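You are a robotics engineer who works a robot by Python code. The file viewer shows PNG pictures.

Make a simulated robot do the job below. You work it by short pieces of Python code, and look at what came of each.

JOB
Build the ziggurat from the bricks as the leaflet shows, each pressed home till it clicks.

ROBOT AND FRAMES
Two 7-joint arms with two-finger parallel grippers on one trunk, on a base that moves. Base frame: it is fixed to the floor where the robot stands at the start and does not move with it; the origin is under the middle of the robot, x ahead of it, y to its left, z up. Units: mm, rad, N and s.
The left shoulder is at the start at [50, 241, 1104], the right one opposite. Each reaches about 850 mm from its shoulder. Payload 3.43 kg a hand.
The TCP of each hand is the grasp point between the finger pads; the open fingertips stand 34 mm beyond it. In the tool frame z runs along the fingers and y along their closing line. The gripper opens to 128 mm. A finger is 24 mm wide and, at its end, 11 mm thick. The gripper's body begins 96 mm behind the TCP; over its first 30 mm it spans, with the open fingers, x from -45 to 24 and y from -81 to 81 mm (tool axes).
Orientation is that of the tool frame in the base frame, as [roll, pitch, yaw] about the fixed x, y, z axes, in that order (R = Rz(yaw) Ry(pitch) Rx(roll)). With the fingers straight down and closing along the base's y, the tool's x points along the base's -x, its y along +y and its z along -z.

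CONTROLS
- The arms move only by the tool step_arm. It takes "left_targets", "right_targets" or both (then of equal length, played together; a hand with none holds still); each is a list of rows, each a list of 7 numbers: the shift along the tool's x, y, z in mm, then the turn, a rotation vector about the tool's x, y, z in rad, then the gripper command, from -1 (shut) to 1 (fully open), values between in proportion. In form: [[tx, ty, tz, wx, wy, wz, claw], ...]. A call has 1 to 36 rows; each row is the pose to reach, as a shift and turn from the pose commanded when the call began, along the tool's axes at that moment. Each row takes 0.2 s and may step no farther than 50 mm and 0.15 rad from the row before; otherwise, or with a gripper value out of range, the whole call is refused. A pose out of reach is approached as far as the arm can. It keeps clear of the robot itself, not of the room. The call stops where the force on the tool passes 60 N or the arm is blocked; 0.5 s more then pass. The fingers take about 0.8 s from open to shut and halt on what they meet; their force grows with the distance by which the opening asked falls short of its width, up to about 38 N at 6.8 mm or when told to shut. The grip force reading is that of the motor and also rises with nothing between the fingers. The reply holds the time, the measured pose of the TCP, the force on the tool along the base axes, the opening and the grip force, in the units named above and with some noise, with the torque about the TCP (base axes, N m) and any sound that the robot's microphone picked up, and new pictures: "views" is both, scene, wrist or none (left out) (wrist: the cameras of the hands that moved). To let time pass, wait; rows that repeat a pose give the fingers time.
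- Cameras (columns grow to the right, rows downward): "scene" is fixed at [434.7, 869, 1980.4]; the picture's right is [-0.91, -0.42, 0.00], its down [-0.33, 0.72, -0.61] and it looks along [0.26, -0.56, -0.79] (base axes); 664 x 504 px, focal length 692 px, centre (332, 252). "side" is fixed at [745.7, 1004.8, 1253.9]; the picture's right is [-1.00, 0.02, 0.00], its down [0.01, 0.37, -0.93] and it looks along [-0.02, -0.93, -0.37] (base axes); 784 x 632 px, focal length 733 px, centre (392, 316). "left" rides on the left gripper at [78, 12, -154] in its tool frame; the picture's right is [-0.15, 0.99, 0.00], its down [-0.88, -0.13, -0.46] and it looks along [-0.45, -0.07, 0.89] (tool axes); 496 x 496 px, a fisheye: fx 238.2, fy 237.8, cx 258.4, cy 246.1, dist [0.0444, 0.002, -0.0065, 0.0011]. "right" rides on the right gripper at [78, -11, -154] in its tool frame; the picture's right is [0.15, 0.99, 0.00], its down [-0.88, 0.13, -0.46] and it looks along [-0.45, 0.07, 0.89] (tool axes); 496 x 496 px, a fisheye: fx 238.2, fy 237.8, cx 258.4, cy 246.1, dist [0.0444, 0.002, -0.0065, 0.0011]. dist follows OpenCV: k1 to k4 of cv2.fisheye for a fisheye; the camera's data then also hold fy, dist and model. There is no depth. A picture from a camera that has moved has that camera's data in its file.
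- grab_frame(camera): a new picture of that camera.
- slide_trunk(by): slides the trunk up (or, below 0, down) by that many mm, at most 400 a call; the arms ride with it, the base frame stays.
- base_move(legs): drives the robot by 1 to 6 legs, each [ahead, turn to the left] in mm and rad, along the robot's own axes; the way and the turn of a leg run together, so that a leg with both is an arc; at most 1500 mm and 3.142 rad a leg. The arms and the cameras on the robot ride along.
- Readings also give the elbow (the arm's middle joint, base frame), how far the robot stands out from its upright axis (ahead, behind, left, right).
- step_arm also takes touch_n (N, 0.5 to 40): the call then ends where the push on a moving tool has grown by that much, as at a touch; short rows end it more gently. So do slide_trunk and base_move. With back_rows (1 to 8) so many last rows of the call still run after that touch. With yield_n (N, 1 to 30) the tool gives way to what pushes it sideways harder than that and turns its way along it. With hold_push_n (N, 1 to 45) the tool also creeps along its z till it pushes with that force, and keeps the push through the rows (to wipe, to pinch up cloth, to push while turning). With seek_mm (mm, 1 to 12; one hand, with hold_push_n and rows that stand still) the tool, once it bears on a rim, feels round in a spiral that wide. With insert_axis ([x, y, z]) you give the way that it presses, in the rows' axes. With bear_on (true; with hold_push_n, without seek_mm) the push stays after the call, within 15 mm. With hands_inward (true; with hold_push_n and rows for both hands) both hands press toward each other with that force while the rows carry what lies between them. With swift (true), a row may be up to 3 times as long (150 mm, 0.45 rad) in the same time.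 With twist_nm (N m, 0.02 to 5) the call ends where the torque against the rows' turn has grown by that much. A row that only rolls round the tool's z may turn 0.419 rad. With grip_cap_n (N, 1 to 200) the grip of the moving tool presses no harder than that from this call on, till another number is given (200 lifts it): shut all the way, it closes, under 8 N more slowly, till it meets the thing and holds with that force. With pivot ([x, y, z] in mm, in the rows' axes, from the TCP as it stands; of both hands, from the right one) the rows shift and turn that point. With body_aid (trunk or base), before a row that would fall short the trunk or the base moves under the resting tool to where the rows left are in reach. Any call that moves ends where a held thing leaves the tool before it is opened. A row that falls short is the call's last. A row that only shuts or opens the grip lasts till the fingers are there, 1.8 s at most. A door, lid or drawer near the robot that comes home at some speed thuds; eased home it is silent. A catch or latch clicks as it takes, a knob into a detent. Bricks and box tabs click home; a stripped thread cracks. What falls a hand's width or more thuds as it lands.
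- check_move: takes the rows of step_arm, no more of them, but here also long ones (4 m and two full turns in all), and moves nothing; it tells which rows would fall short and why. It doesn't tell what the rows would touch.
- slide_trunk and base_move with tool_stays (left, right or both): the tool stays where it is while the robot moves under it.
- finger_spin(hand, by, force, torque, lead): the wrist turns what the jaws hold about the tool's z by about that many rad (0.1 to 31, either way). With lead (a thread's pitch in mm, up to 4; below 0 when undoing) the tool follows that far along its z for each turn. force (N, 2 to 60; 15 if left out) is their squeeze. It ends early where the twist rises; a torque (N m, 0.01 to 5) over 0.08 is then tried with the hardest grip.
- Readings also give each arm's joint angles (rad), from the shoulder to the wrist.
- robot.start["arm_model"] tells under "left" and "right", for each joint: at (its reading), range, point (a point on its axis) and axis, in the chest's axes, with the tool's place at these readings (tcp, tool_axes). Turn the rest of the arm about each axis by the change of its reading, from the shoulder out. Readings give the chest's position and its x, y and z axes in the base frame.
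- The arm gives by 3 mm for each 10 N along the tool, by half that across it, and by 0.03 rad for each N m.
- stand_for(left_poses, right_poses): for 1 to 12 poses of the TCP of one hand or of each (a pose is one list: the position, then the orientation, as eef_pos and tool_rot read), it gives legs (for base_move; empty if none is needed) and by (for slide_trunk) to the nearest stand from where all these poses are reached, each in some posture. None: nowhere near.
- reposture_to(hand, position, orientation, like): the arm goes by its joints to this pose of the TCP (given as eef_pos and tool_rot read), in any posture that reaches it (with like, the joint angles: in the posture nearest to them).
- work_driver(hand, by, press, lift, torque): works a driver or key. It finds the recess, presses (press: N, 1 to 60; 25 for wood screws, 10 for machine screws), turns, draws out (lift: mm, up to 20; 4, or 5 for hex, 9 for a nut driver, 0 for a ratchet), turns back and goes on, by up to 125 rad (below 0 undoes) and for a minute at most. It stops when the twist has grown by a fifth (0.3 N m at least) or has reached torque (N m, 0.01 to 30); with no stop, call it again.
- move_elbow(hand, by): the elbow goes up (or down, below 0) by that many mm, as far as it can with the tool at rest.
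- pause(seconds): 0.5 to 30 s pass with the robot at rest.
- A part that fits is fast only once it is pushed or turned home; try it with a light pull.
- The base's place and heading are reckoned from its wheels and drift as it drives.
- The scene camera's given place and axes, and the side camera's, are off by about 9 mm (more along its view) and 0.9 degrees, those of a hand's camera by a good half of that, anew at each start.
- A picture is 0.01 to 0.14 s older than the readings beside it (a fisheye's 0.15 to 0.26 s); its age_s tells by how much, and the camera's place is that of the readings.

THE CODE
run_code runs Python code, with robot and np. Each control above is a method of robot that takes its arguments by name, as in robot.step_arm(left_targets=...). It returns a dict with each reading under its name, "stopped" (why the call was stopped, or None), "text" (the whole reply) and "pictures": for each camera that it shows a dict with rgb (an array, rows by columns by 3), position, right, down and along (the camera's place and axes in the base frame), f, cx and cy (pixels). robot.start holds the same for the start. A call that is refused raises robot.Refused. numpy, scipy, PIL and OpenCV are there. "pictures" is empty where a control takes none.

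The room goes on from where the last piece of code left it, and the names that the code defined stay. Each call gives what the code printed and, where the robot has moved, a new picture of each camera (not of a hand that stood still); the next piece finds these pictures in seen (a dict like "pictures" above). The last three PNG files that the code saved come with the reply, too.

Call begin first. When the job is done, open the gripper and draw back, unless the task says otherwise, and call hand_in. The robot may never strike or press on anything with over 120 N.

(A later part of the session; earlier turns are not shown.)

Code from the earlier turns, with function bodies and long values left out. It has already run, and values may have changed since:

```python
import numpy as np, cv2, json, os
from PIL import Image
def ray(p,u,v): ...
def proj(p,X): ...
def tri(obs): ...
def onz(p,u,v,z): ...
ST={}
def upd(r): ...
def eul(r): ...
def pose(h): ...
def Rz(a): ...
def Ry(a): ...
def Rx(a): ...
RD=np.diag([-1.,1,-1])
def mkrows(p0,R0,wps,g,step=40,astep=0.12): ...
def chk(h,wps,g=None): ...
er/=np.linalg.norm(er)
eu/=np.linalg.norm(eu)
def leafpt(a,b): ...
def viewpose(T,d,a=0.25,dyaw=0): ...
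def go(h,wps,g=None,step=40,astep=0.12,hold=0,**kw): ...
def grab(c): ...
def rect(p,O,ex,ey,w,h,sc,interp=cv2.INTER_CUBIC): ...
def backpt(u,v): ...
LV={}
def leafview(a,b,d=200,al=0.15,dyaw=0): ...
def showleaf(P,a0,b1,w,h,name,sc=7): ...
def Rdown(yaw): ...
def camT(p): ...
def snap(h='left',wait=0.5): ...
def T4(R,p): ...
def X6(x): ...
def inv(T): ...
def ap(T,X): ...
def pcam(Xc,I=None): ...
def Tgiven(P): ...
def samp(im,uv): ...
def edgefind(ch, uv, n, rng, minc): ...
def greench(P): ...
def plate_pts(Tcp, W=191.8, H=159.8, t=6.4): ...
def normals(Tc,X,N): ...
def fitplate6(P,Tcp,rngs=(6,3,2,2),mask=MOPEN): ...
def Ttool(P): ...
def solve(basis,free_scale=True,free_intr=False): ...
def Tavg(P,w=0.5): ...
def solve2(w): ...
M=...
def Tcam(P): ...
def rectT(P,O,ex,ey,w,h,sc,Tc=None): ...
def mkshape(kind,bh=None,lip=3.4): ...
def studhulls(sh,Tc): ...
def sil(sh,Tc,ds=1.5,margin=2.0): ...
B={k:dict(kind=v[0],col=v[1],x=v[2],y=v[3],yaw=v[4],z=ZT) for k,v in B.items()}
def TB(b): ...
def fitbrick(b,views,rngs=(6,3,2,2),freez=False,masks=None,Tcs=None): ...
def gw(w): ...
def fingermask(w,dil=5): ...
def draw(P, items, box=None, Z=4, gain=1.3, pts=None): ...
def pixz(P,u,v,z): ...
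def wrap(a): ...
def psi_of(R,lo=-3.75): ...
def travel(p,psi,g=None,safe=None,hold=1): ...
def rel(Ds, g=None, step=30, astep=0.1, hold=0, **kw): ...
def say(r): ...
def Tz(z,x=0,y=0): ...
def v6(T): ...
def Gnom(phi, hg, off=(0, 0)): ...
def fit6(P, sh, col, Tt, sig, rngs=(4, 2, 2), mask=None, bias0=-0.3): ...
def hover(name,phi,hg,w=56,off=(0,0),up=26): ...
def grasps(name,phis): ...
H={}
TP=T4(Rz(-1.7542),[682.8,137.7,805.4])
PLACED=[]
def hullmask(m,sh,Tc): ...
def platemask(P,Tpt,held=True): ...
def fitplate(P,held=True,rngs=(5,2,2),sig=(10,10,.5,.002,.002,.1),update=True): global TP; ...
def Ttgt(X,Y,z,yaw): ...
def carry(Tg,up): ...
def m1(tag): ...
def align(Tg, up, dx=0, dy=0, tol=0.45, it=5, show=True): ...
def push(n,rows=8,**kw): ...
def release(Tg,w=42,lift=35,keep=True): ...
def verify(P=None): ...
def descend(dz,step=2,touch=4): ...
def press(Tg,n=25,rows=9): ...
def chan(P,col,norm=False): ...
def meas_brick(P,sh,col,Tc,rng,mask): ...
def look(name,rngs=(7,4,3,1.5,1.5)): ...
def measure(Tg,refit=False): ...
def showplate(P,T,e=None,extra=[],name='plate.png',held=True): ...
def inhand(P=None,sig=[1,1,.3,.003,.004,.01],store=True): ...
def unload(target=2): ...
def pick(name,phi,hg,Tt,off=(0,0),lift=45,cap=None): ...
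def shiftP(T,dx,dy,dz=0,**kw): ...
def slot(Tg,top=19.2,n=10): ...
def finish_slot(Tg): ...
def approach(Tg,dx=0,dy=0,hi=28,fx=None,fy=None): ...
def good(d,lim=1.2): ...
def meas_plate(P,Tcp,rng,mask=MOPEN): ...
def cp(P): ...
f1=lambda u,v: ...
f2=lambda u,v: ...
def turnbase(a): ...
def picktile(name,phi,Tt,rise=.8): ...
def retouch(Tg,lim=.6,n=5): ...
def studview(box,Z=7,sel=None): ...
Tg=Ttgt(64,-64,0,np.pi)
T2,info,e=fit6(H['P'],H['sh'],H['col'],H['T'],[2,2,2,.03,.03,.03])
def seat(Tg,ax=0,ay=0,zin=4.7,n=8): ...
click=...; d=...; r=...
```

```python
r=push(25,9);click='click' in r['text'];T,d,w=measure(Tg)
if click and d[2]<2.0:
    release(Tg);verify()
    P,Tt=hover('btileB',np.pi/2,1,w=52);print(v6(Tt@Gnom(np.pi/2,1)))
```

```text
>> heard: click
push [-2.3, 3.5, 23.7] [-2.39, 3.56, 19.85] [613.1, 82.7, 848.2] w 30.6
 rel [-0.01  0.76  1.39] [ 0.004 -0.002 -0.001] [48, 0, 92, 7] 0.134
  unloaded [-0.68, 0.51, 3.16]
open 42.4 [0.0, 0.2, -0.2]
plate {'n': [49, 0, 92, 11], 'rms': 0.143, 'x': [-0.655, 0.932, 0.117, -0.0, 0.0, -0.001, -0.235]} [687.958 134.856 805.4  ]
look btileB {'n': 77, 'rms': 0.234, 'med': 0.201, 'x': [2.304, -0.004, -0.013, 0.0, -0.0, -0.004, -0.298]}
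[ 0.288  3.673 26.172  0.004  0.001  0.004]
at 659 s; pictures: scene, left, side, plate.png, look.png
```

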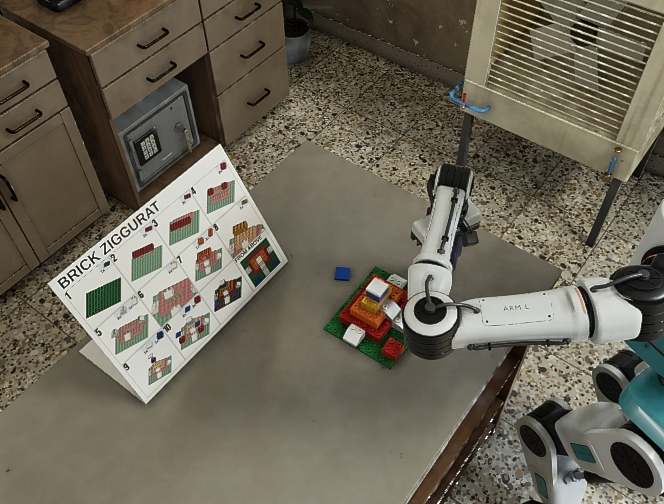

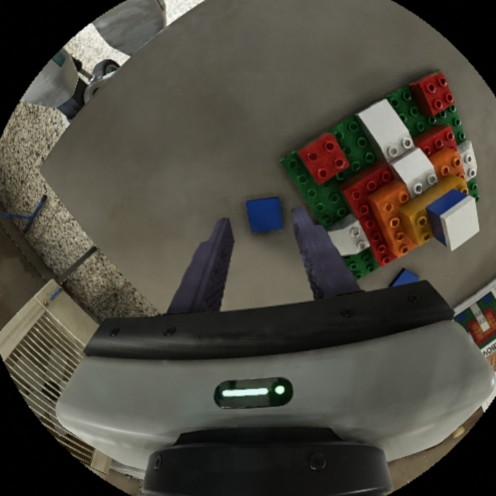

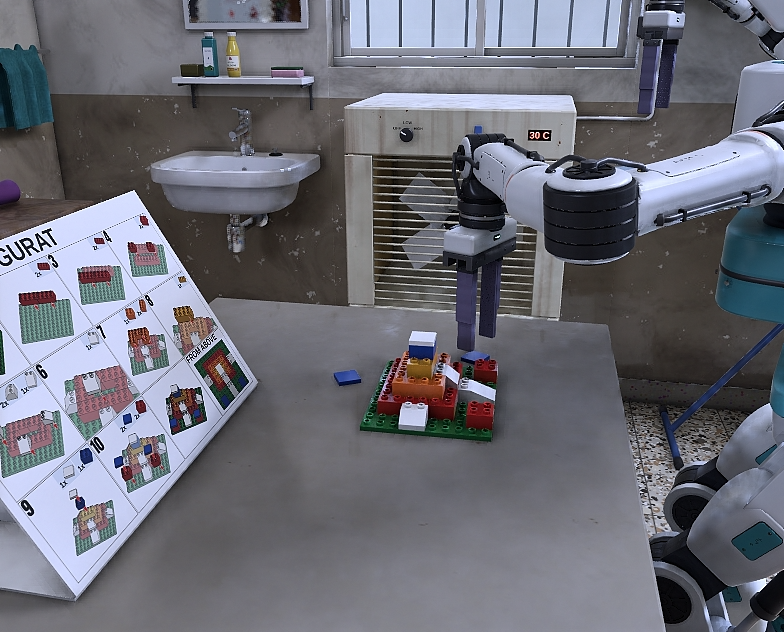

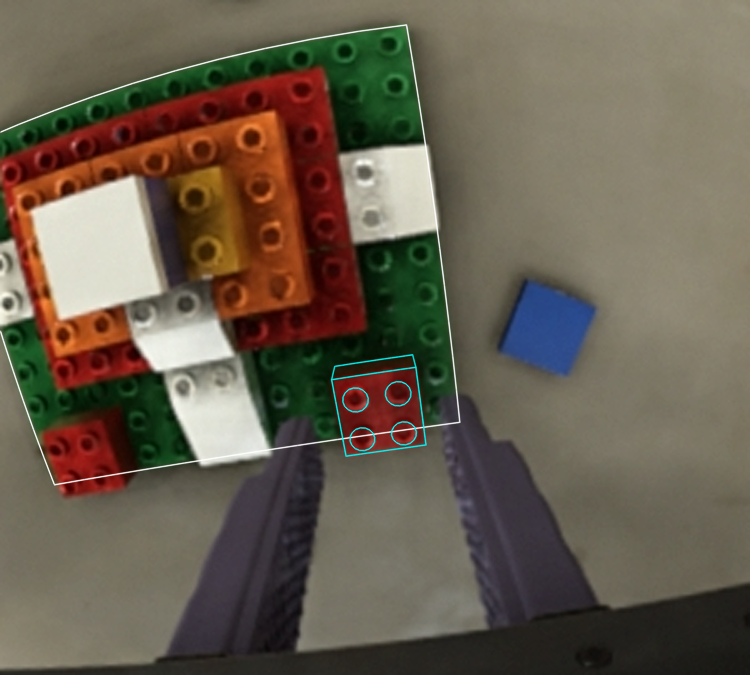

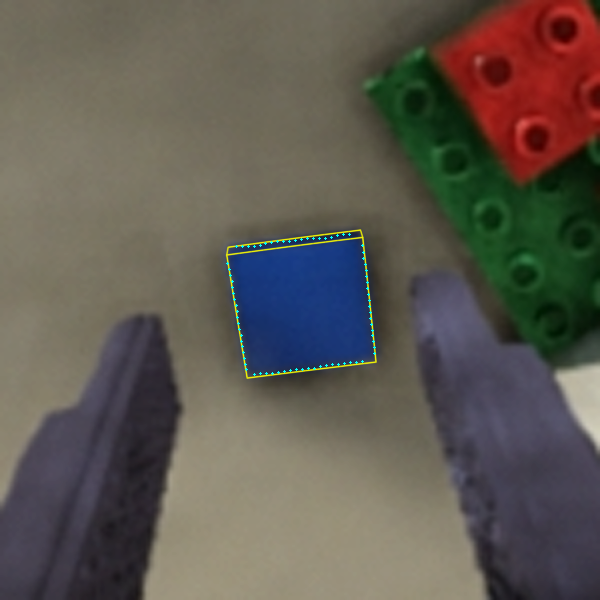

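```python
rel([np.eye(4)],g=gw(43),hold=3)
P,Tt=look('btileB')
q=inv(TP)@TB(B['btileB'])@Gnom(np.pi/2,1);print('finger corners X',[round(ap(q,[x,33,35])[0],1) for x in(-12,12)])
P=picktile('btileB',np.pi/2,Tt)
Tg=Ttgt(64,-64,19.2,0)
d=approach(Tg,hi=14)
```

```text
look btileB {'n': 77, 'rms': 0.238, 'med': 0.193, 'x': [-0.06, -0.007, -0.01, 0.0, -0.0, -0.0, -0.287]}
finger corners X [np.float64(111.1), np.float64(100.1)]
near 83 0.334 [-0.886  0.219  4.789 -0.002 -0.006 -0.009]
   >> stopped in row 8 (left hand): the force on the tool changed by as much as was asked; the commanded pose now lies on the row's line, as far along as the tool got
touch z 834.4598724514673 [0.14, -0.13, 0.26]
down 87 0.329 [-0.477  0.267  0.724 -0.003 -0.005 -0.008] 835.8260133600572 [-0.07, -0.13, -0.09]
grip 30.8 38.0 [0.2, -0.5, -0.2]
inhand 42 0.243 off [ 0.113  0.739  0.061 -0.    -0.005 -0.012] w 30.8
{'n': 42, 'rms': 0.243, 'med': 0.19, 'x': [0.0, 0.598, -0.058, 0.0, -0.0, -0.001, -0.416]}
 rel [ 1.41 -0.31 16.73] [-0.003 -0.001  0.003] [48, 0, 92, 10] 0.14
 rel [ 0.14  0.23 12.99] [-0.004 -0.002  0.003] [47, 0, 92, 10] 0.123
 rel [ 0.18 -0.1   8.1 ] [-0.004 -0.002  0.003] [47, 0, 92, 11] 0.164
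   >> stopped in row 8 (left hand): the force on the tool changed by as much as was asked; the commanded pose now lies on the row's line, as far along as the tool got
 rel [0.02 0.12 3.2 ] [-0.002 -0.002  0.001] [47, 0, 92, 10] 0.174
F [-0.26, -0.12, -0.41] [0.01, 0.01, -0.06]
at 680 s; pictures: scene, left, side, look.png, hand.png, plate.png
```

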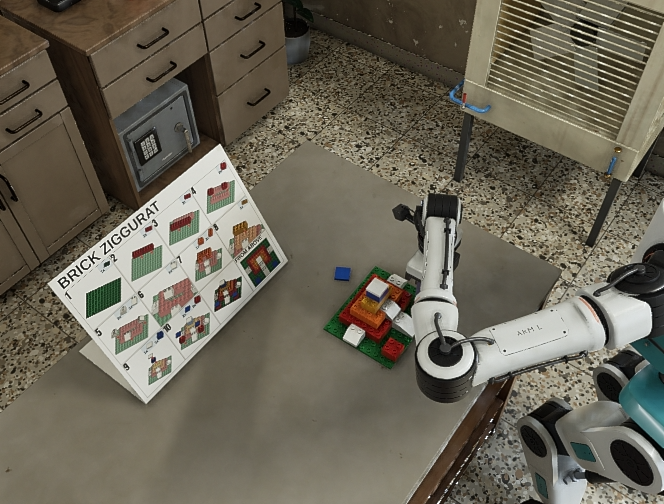

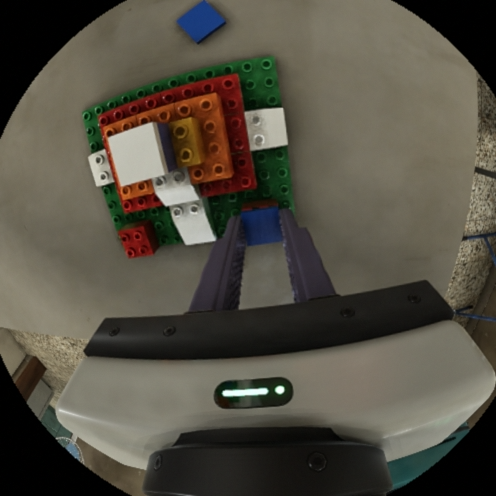

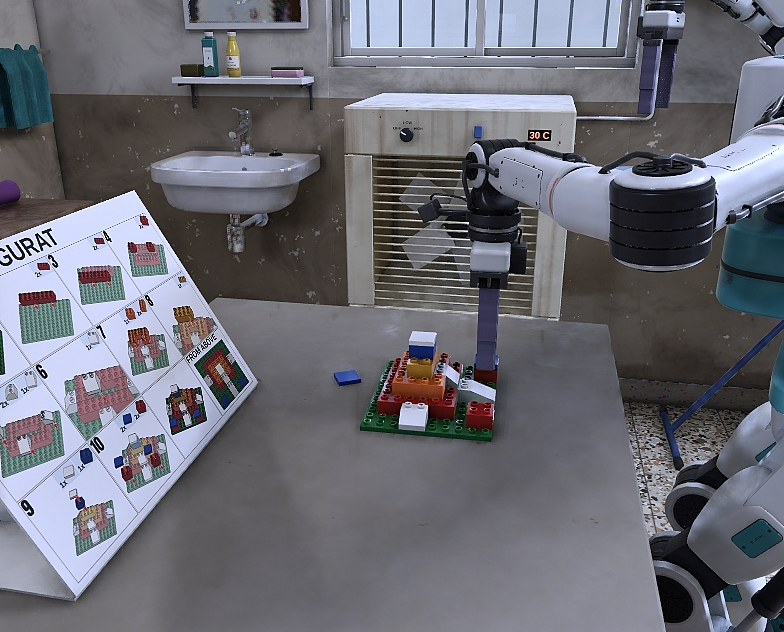

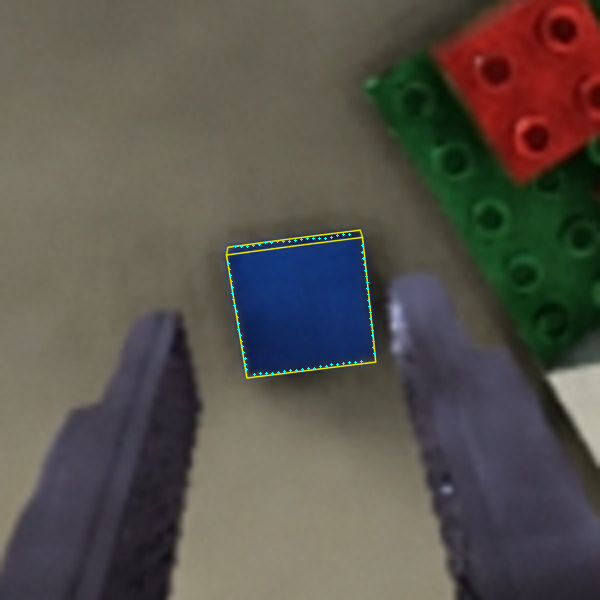

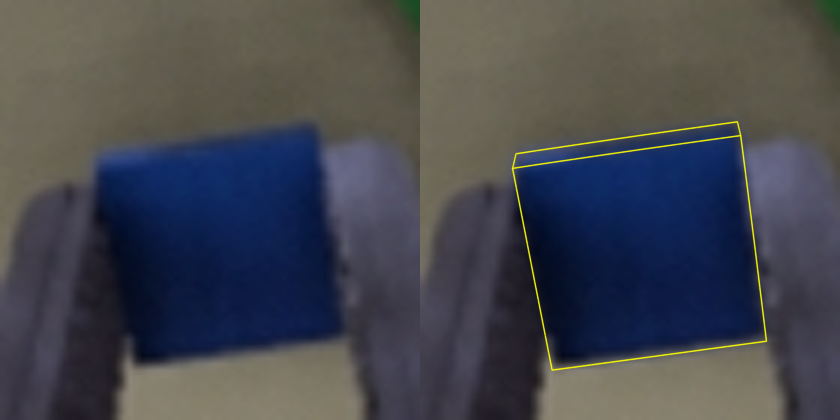

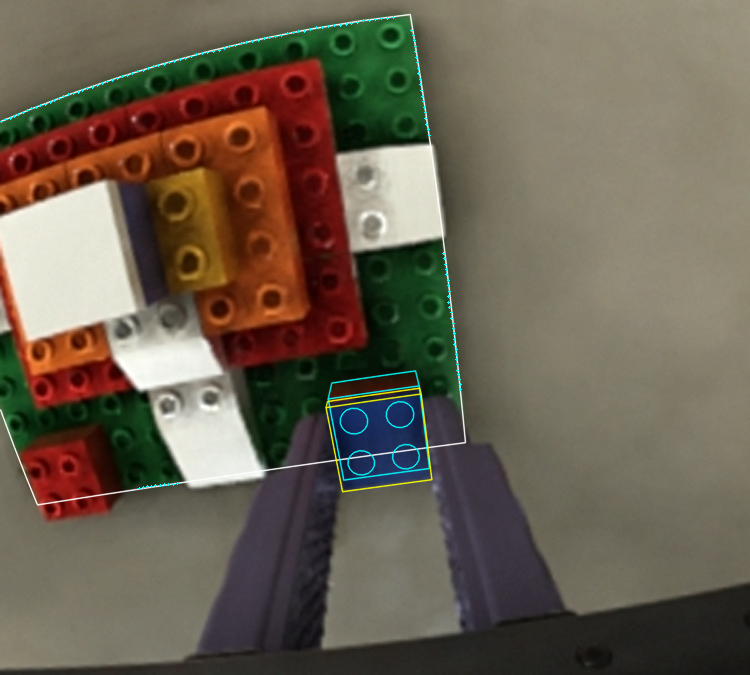

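```python
ok=press(Tg,n=22)
if ok:
    release(Tg,w=44);verify()
    P,Tt=hover('btileA',np.pi,1,w=48);print(v6(Tt@Gnom(np.pi,1)))
    q=inv(TP)@TB(B['btileA'])@Gnom(np.pi,1);print('finger corners',[ap(q,[x,y,35])[:2].round(0).tolist() for x in(-12,12) for y in(-36,36)])
    T=TP@Ttgt(-64,-64,19.2,-np.pi/2)@Gnom(np.pi,1)
    print(chk('left',[(np.array([800,75,965.]),Rdown(-1.23)),(np.array([720,140,965.]),Rdown(-2.3)),(T[:3,3]+[0,0,100],T[:3,:3]),(T[:3,3],T[:3,:3])])[:300])
```

```text
>> heard: click
push [-2.3, 2.8, 22.1] [-2.13, 2.23, 17.45] [614.4, 81.9, 860.2] w 30.8
 rel [ 0.    0.17 -0.02] [0.003 0.002 0.001] [46, 0, 92, 11] 0.154
CLICK True [-2.7, 2.72, 21.23]
  unloaded [-0.38, 0.14, 2.21]
open 43.8 [-0.1, -0.3, -0.7]
plate {'n': [50, 0, 92, 11], 'rms': 0.171, 'x': [-0.268, -0.706, 0.29, -0.0, 0.0, 0.0, -0.207]} [686.369 135.168 805.4  ]
look btileA {'n': 78, 'rms': 0.302, 'med': 0.26, 'x': [-1.065, -0.097, -0.026, -0.0, 0.0, -0.011, -0.337]}
[ 2.56   0.16  24.568 -0.002  0.003  0.01 ]
finger corners [[70.0, 102.0], [36.0, 166.0], [48.0, 91.0], [15.0, 155.0]]
every row is in reach
at 694 s; pictures: scene, left, side, plate.png, look.png
```

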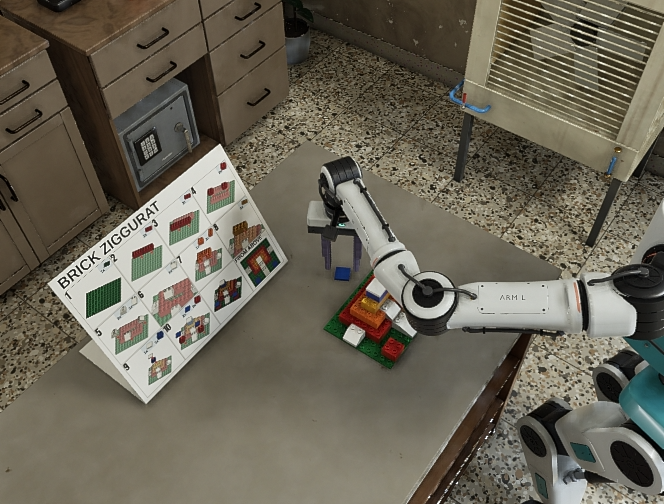

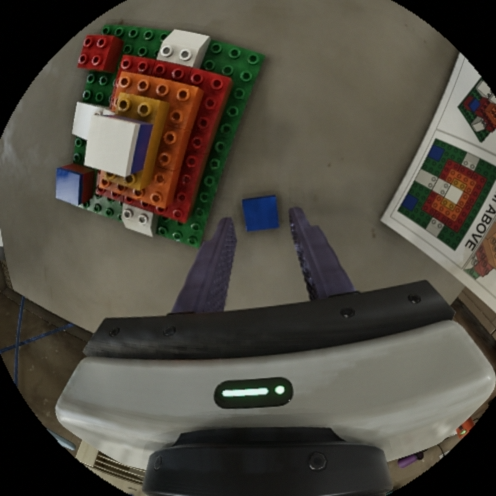

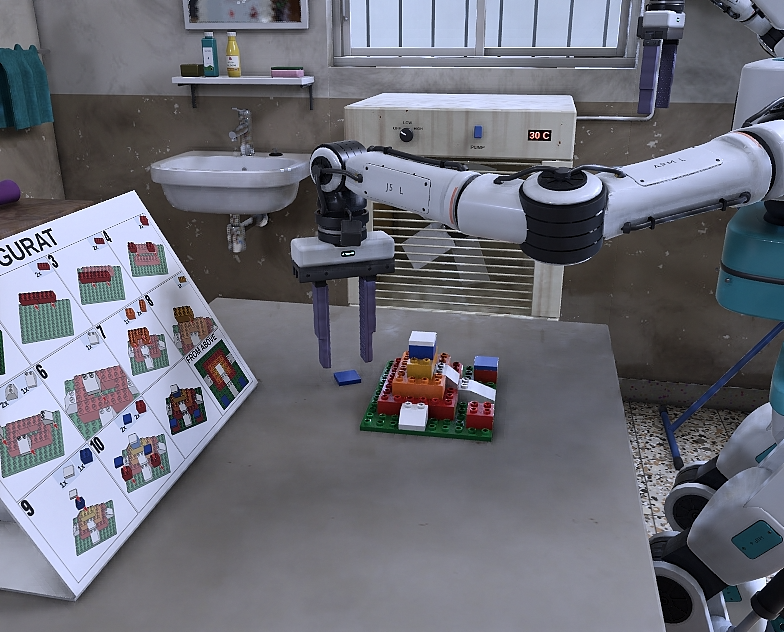

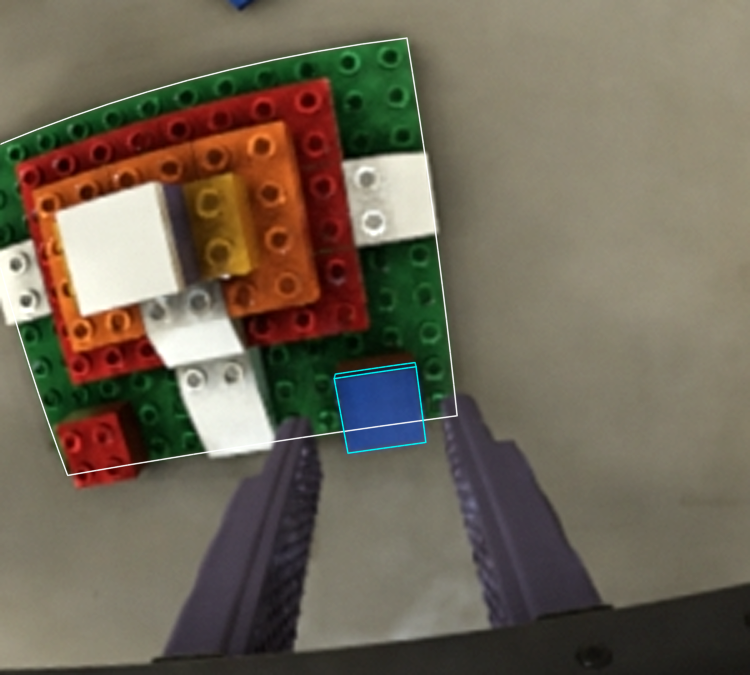

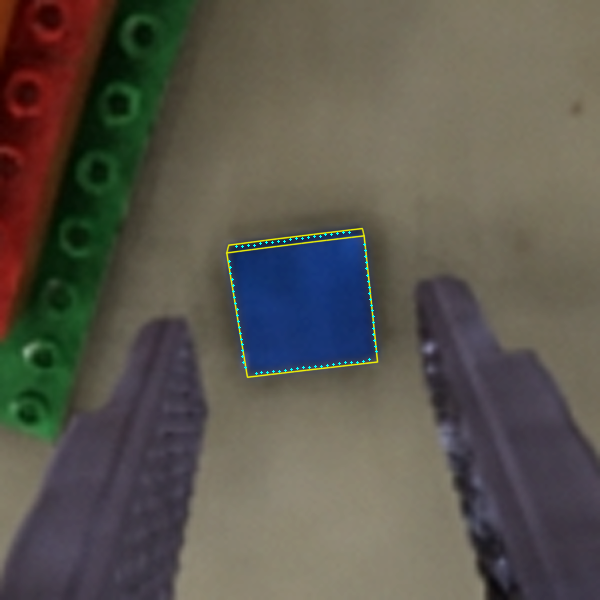

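```python
P=picktile('btileA',np.pi,Tt)
Tg=Ttgt(-64,-64,19.2,-np.pi/2)
d=approach(Tg,hi=14)
if d is not False and d[2]>4.3: d=seat(Tg,0,.15,zin=4.3,n=4)
if good(d,.9):
    ok=press(Tg,n=22)
    if ok:
        release(Tg,w=44);verify()
```

```text
near 83 0.351 [ 0.054 -0.499  4.627  0.001 -0.006 -0.023]
   >> stopped in row 10 (left hand): the force on the tool changed by as much as was asked; the commanded pose now lies on the row's line, as far along as the tool got
touch z 833.8514157967534 [-0.37, 0.1, 0.02]
down 87 0.328 [ 0.264  1.257  0.02   0.001 -0.006 -0.023] 835.0743027299883 [-0.12, -0.1, -0.09]
grip 30.8 37.8 [-0.1, -0.2, 0.1]
inhand 43 0.187 off [ 0.811  0.741  0.052 -0.    -0.006 -0.012] w 30.8
{'n': 43, 'rms': 0.187, 'med': 0.128, 'x': [-0.554, 0.0, -0.048, 0.0, 0.0, -0.001, -0.382]}
 rel [-0.09 -5.41 12.59] [-0.003 -0.002  0.005] [40, 50, 92, 10] 0.2
 rel [ 0.41  0.46 12.8 ] [0.002 0.002 0.004] [42, 46, 92, 12] 0.201
 rel [0.44 0.2  7.92] [0.002 0.004 0.004] [42, 45, 92, 12] 0.194
   >> stopped in row 7 (left hand): the force on the tool changed by as much as was asked; the commanded pose now lies on the row's line, as far along as the tool got
 rel [1.05 0.18 4.37] [0.002 0.002 0.004] [0, 47, 92, 11] 0.149
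F [-0.33, -0.08, 0.2] [-0.03, 0.0, 0.02]
 rel [1.1 0.2 4.4] [0.002 0.003 0.005] [0, 47, 92, 11] 0.149
   >> stopped in row 7 (left hand): the force on the tool changed by as much as was asked; the commanded pose now lies on the row's line, as far along as the tool got
 rel [0.02 0.07 3.19] [0.003 0.003 0.006] [0, 46, 92, 11] 0.122
   >> heard: click
push [-2.2, 2.4, 22.1] [-2.05, 1.91, 17.48] [636.8, 208.9, 860.8] w 30.8
 rel [-0.07  0.15 -0.05] [0.005 0.002 0.006] [0, 45, 92, 10] 0.137
CLICK True [-2.28, 2.42, 21.77]
  unloaded [-0.28, 0.24, 1.7]
open 43.6 [0.0, -0.6, 0.1]
plate {'n': [41, 50, 92, 13], 'rms': 0.163, 'x': [1.011, 0.621, 0.231, -0.0, -0.0, 0.0, -0.222]} [690.623 133.516 805.4  ]
at 723 s; pictures: scene, left, side, hand.png, plate.png
```

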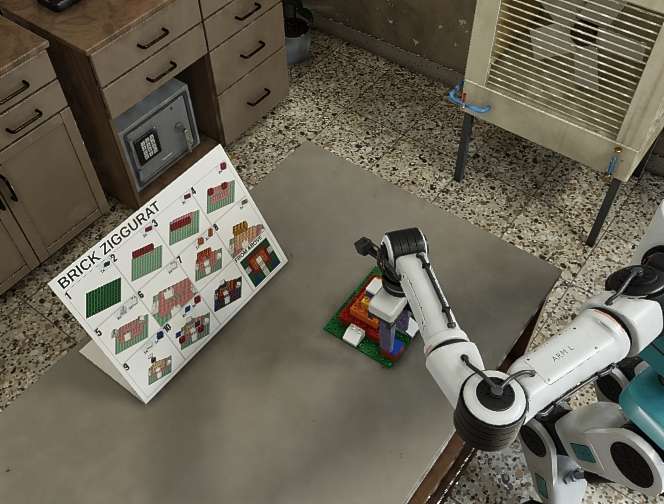

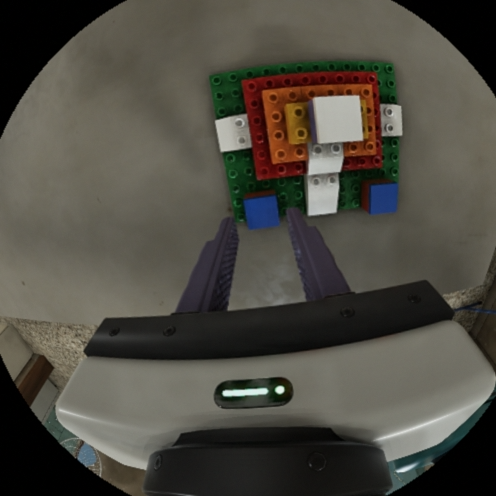

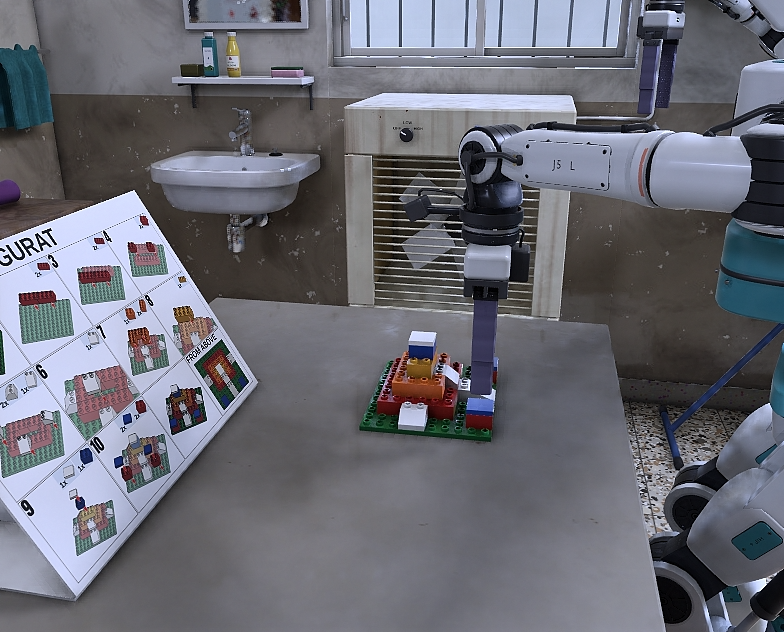

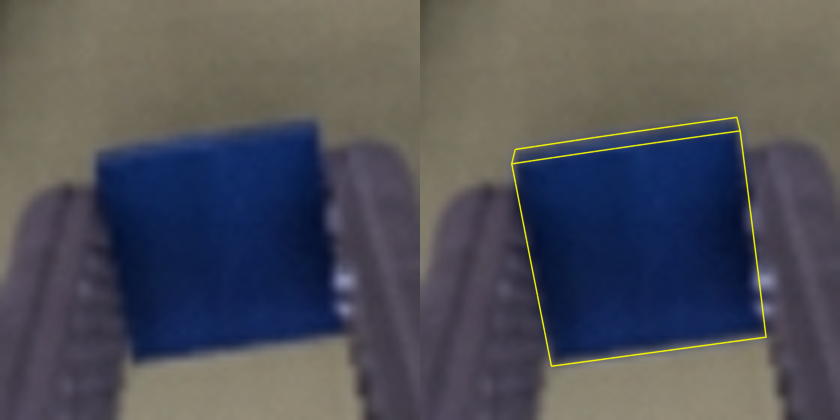

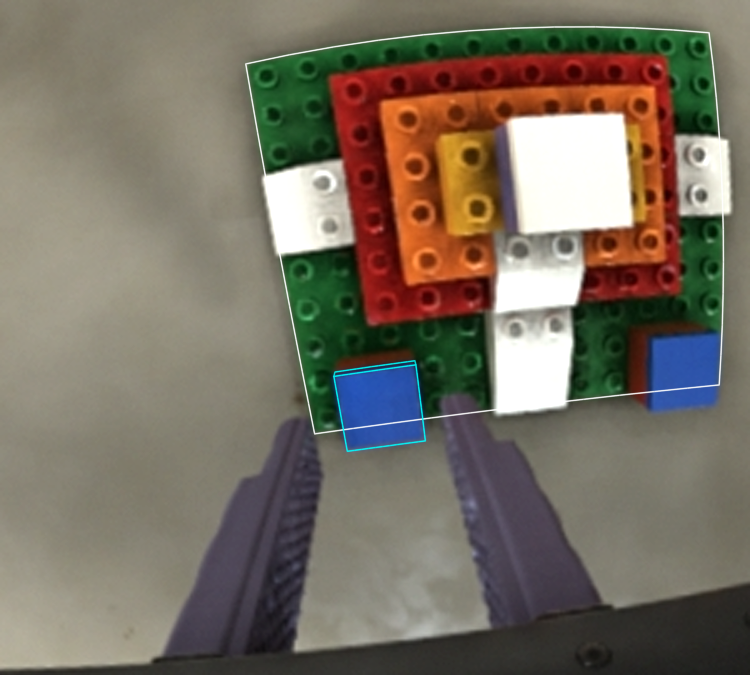

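```python
c=ap(TP,[0,-62,0]);travel([c[0],c[1],1040],-3.32,g=1)
P=snap();T,info,e=fitplate(P,held=False);print(info,TP[:3,3],np.arctan2(TP[1,0],TP[0,0]))
Tc=inv(T)@M   # camera in plate frame
top,_=rectT(P,[-125,110,19],[1.,0,0],[0,-1.,0],250,220,2.6,Tc=Tc)
leaf=rect(LV[(320,80)],leafpt(297,112),er,-eu,100,88,6.5)
Image.fromarray(np.hstack([top[:570],leaf[:570]])).save('a.png')
travel([600,140,1010],-0.2)
c=ap(TP,[0,-10,30]);R=Rz(-.2)@Ry(-.75)@RD
p=c+np.array([-50,10,135.])
print(p,chk('left',[(p,R)]))
```

```text
{'n': [54, 53, 92, 20], 'rms': 0.16, 'x': [-0.764, -2.776, -0.01, -0.0, -0.0, -0.003, -0.249]} [688.001 134.707 805.4  ] -1.7312319914167122
[628.129 146.305 970.4  ] left hand would fall short: row 1 (row 1: joint 4 at its end (1 is at the shoulder); short by 12.0 mm and 0.175 rad; the last pose is in reach with the trunk moved by -100.0 mm; with body_aid the robot looks for a place from which the rows are in reach)
at 733 s; pictures: scene, left, side, a.png
```

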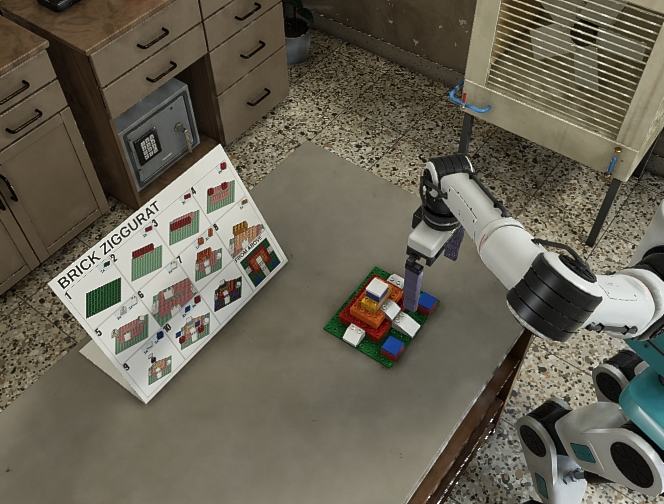

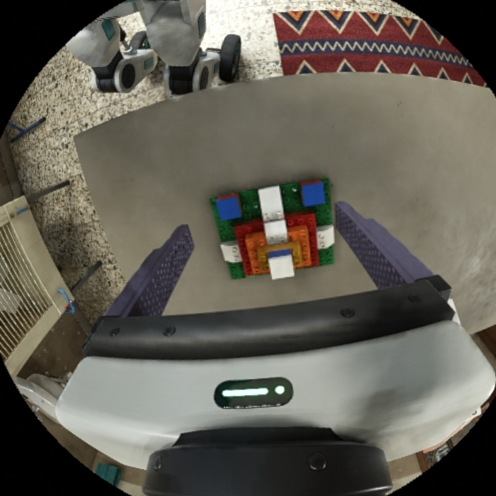

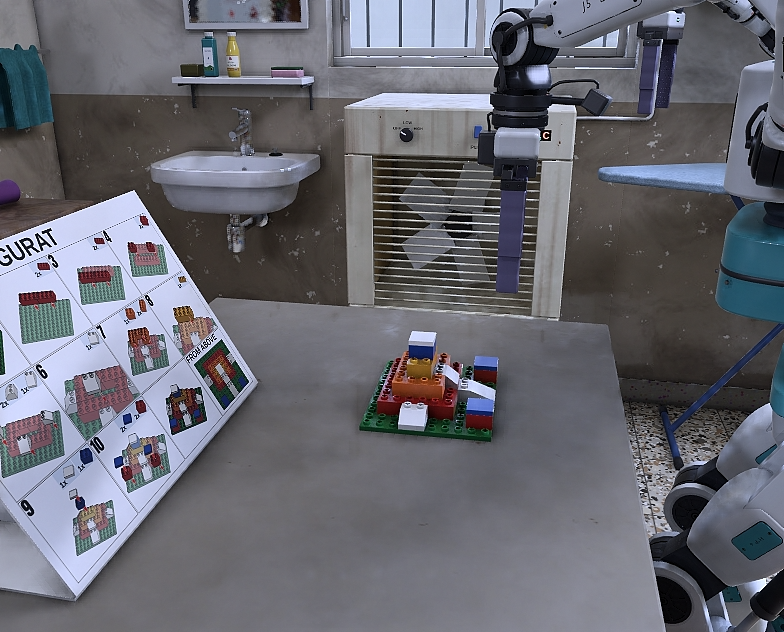

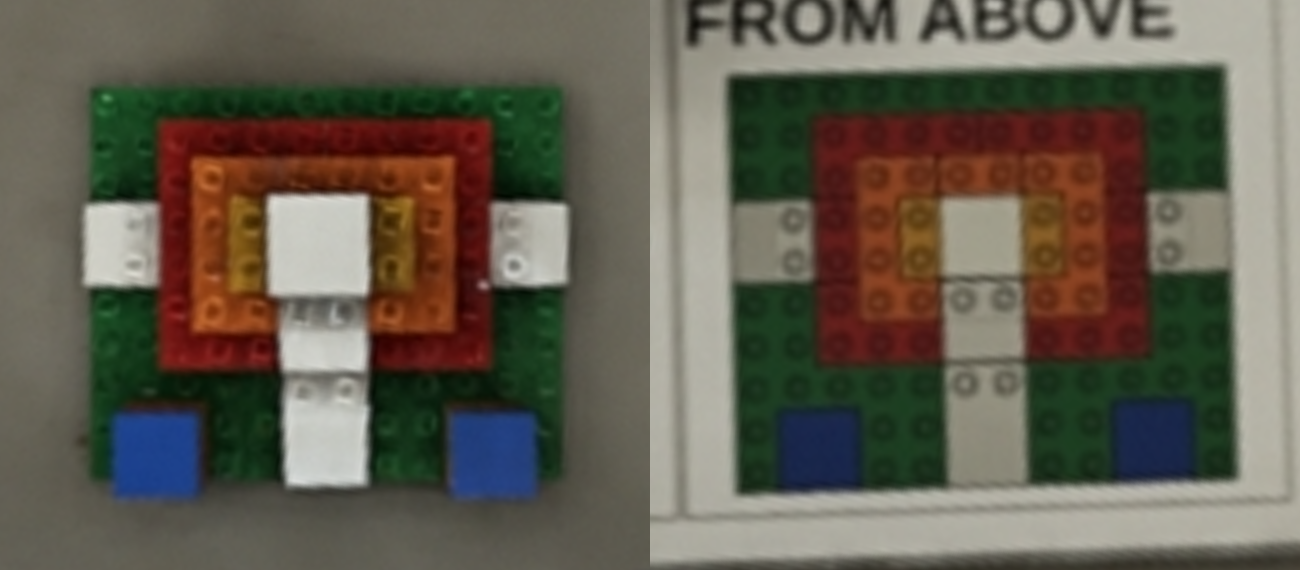

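```python
travel([560,0,1080],-0.5,g=1)
a=np.mean([grab('side')['rgb'].astype(float) for i in range(3)],0).astype(np.uint8)
b=np.mean([grab('scene')['rgb'].astype(float) for i in range(3)],0).astype(np.uint8)
Image.fromarray(np.hstack([cv2.resize(a[322:452,350:510],None,fx=5,fy=5,interpolation=cv2.INTER_LANCZOS4),cv2.resize(b[252:382,315:450],None,fx=5,fy=5,interpolation=cv2.INTER_LANCZOS4)])).save('a.png')
print(len(PLACED),ST['left_gripper_width'],ST['right_gripper_width'],ST['left_eef_pos'],ST['left_force'])
```

```text
20 128.1 128.0 [559.4, 2.5, 1079.3] [-0.5, -0.4, -0.1]
at 735 s; pictures: scene, left, side, a.png
```

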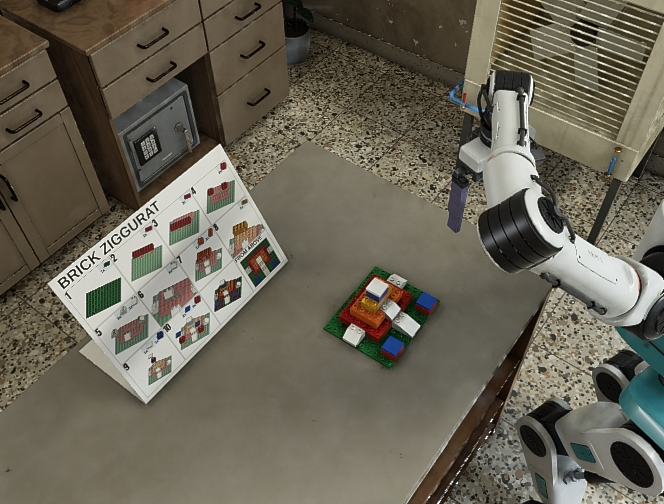

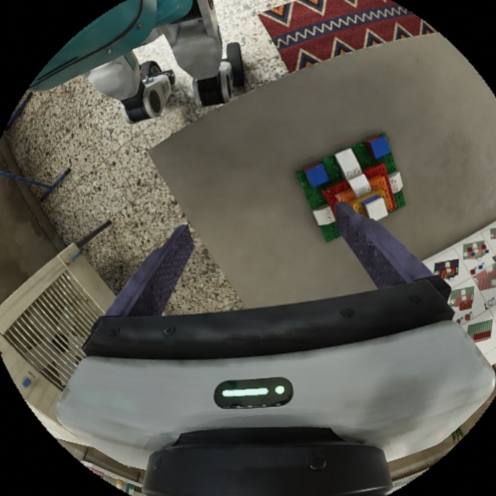

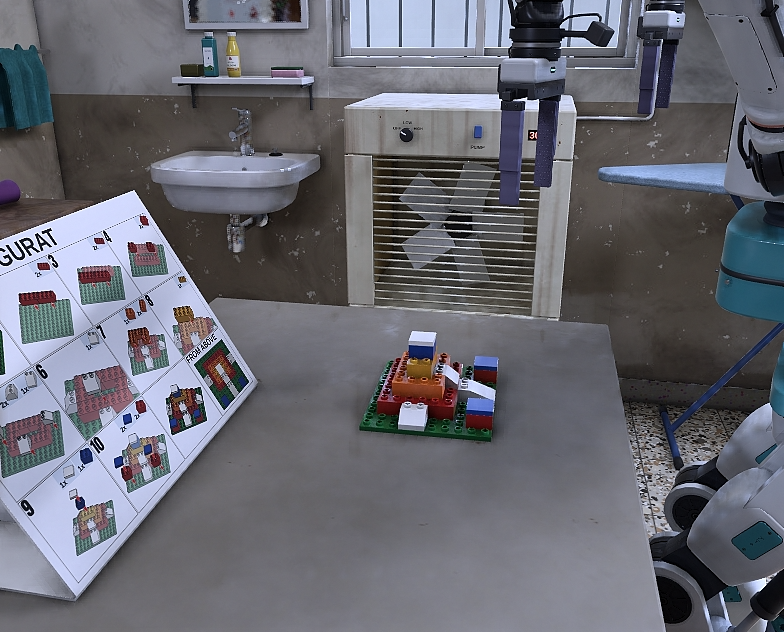

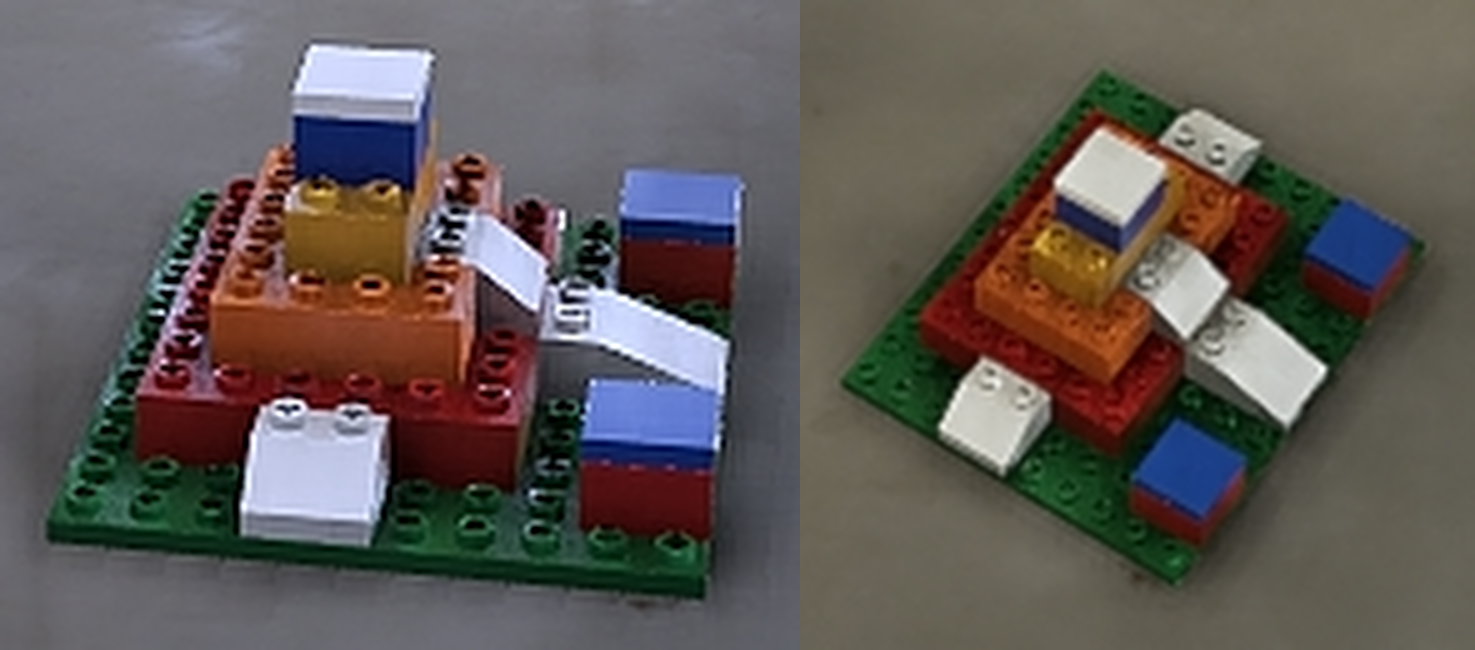

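Request:
hand_in()

```text
Handed in.
```

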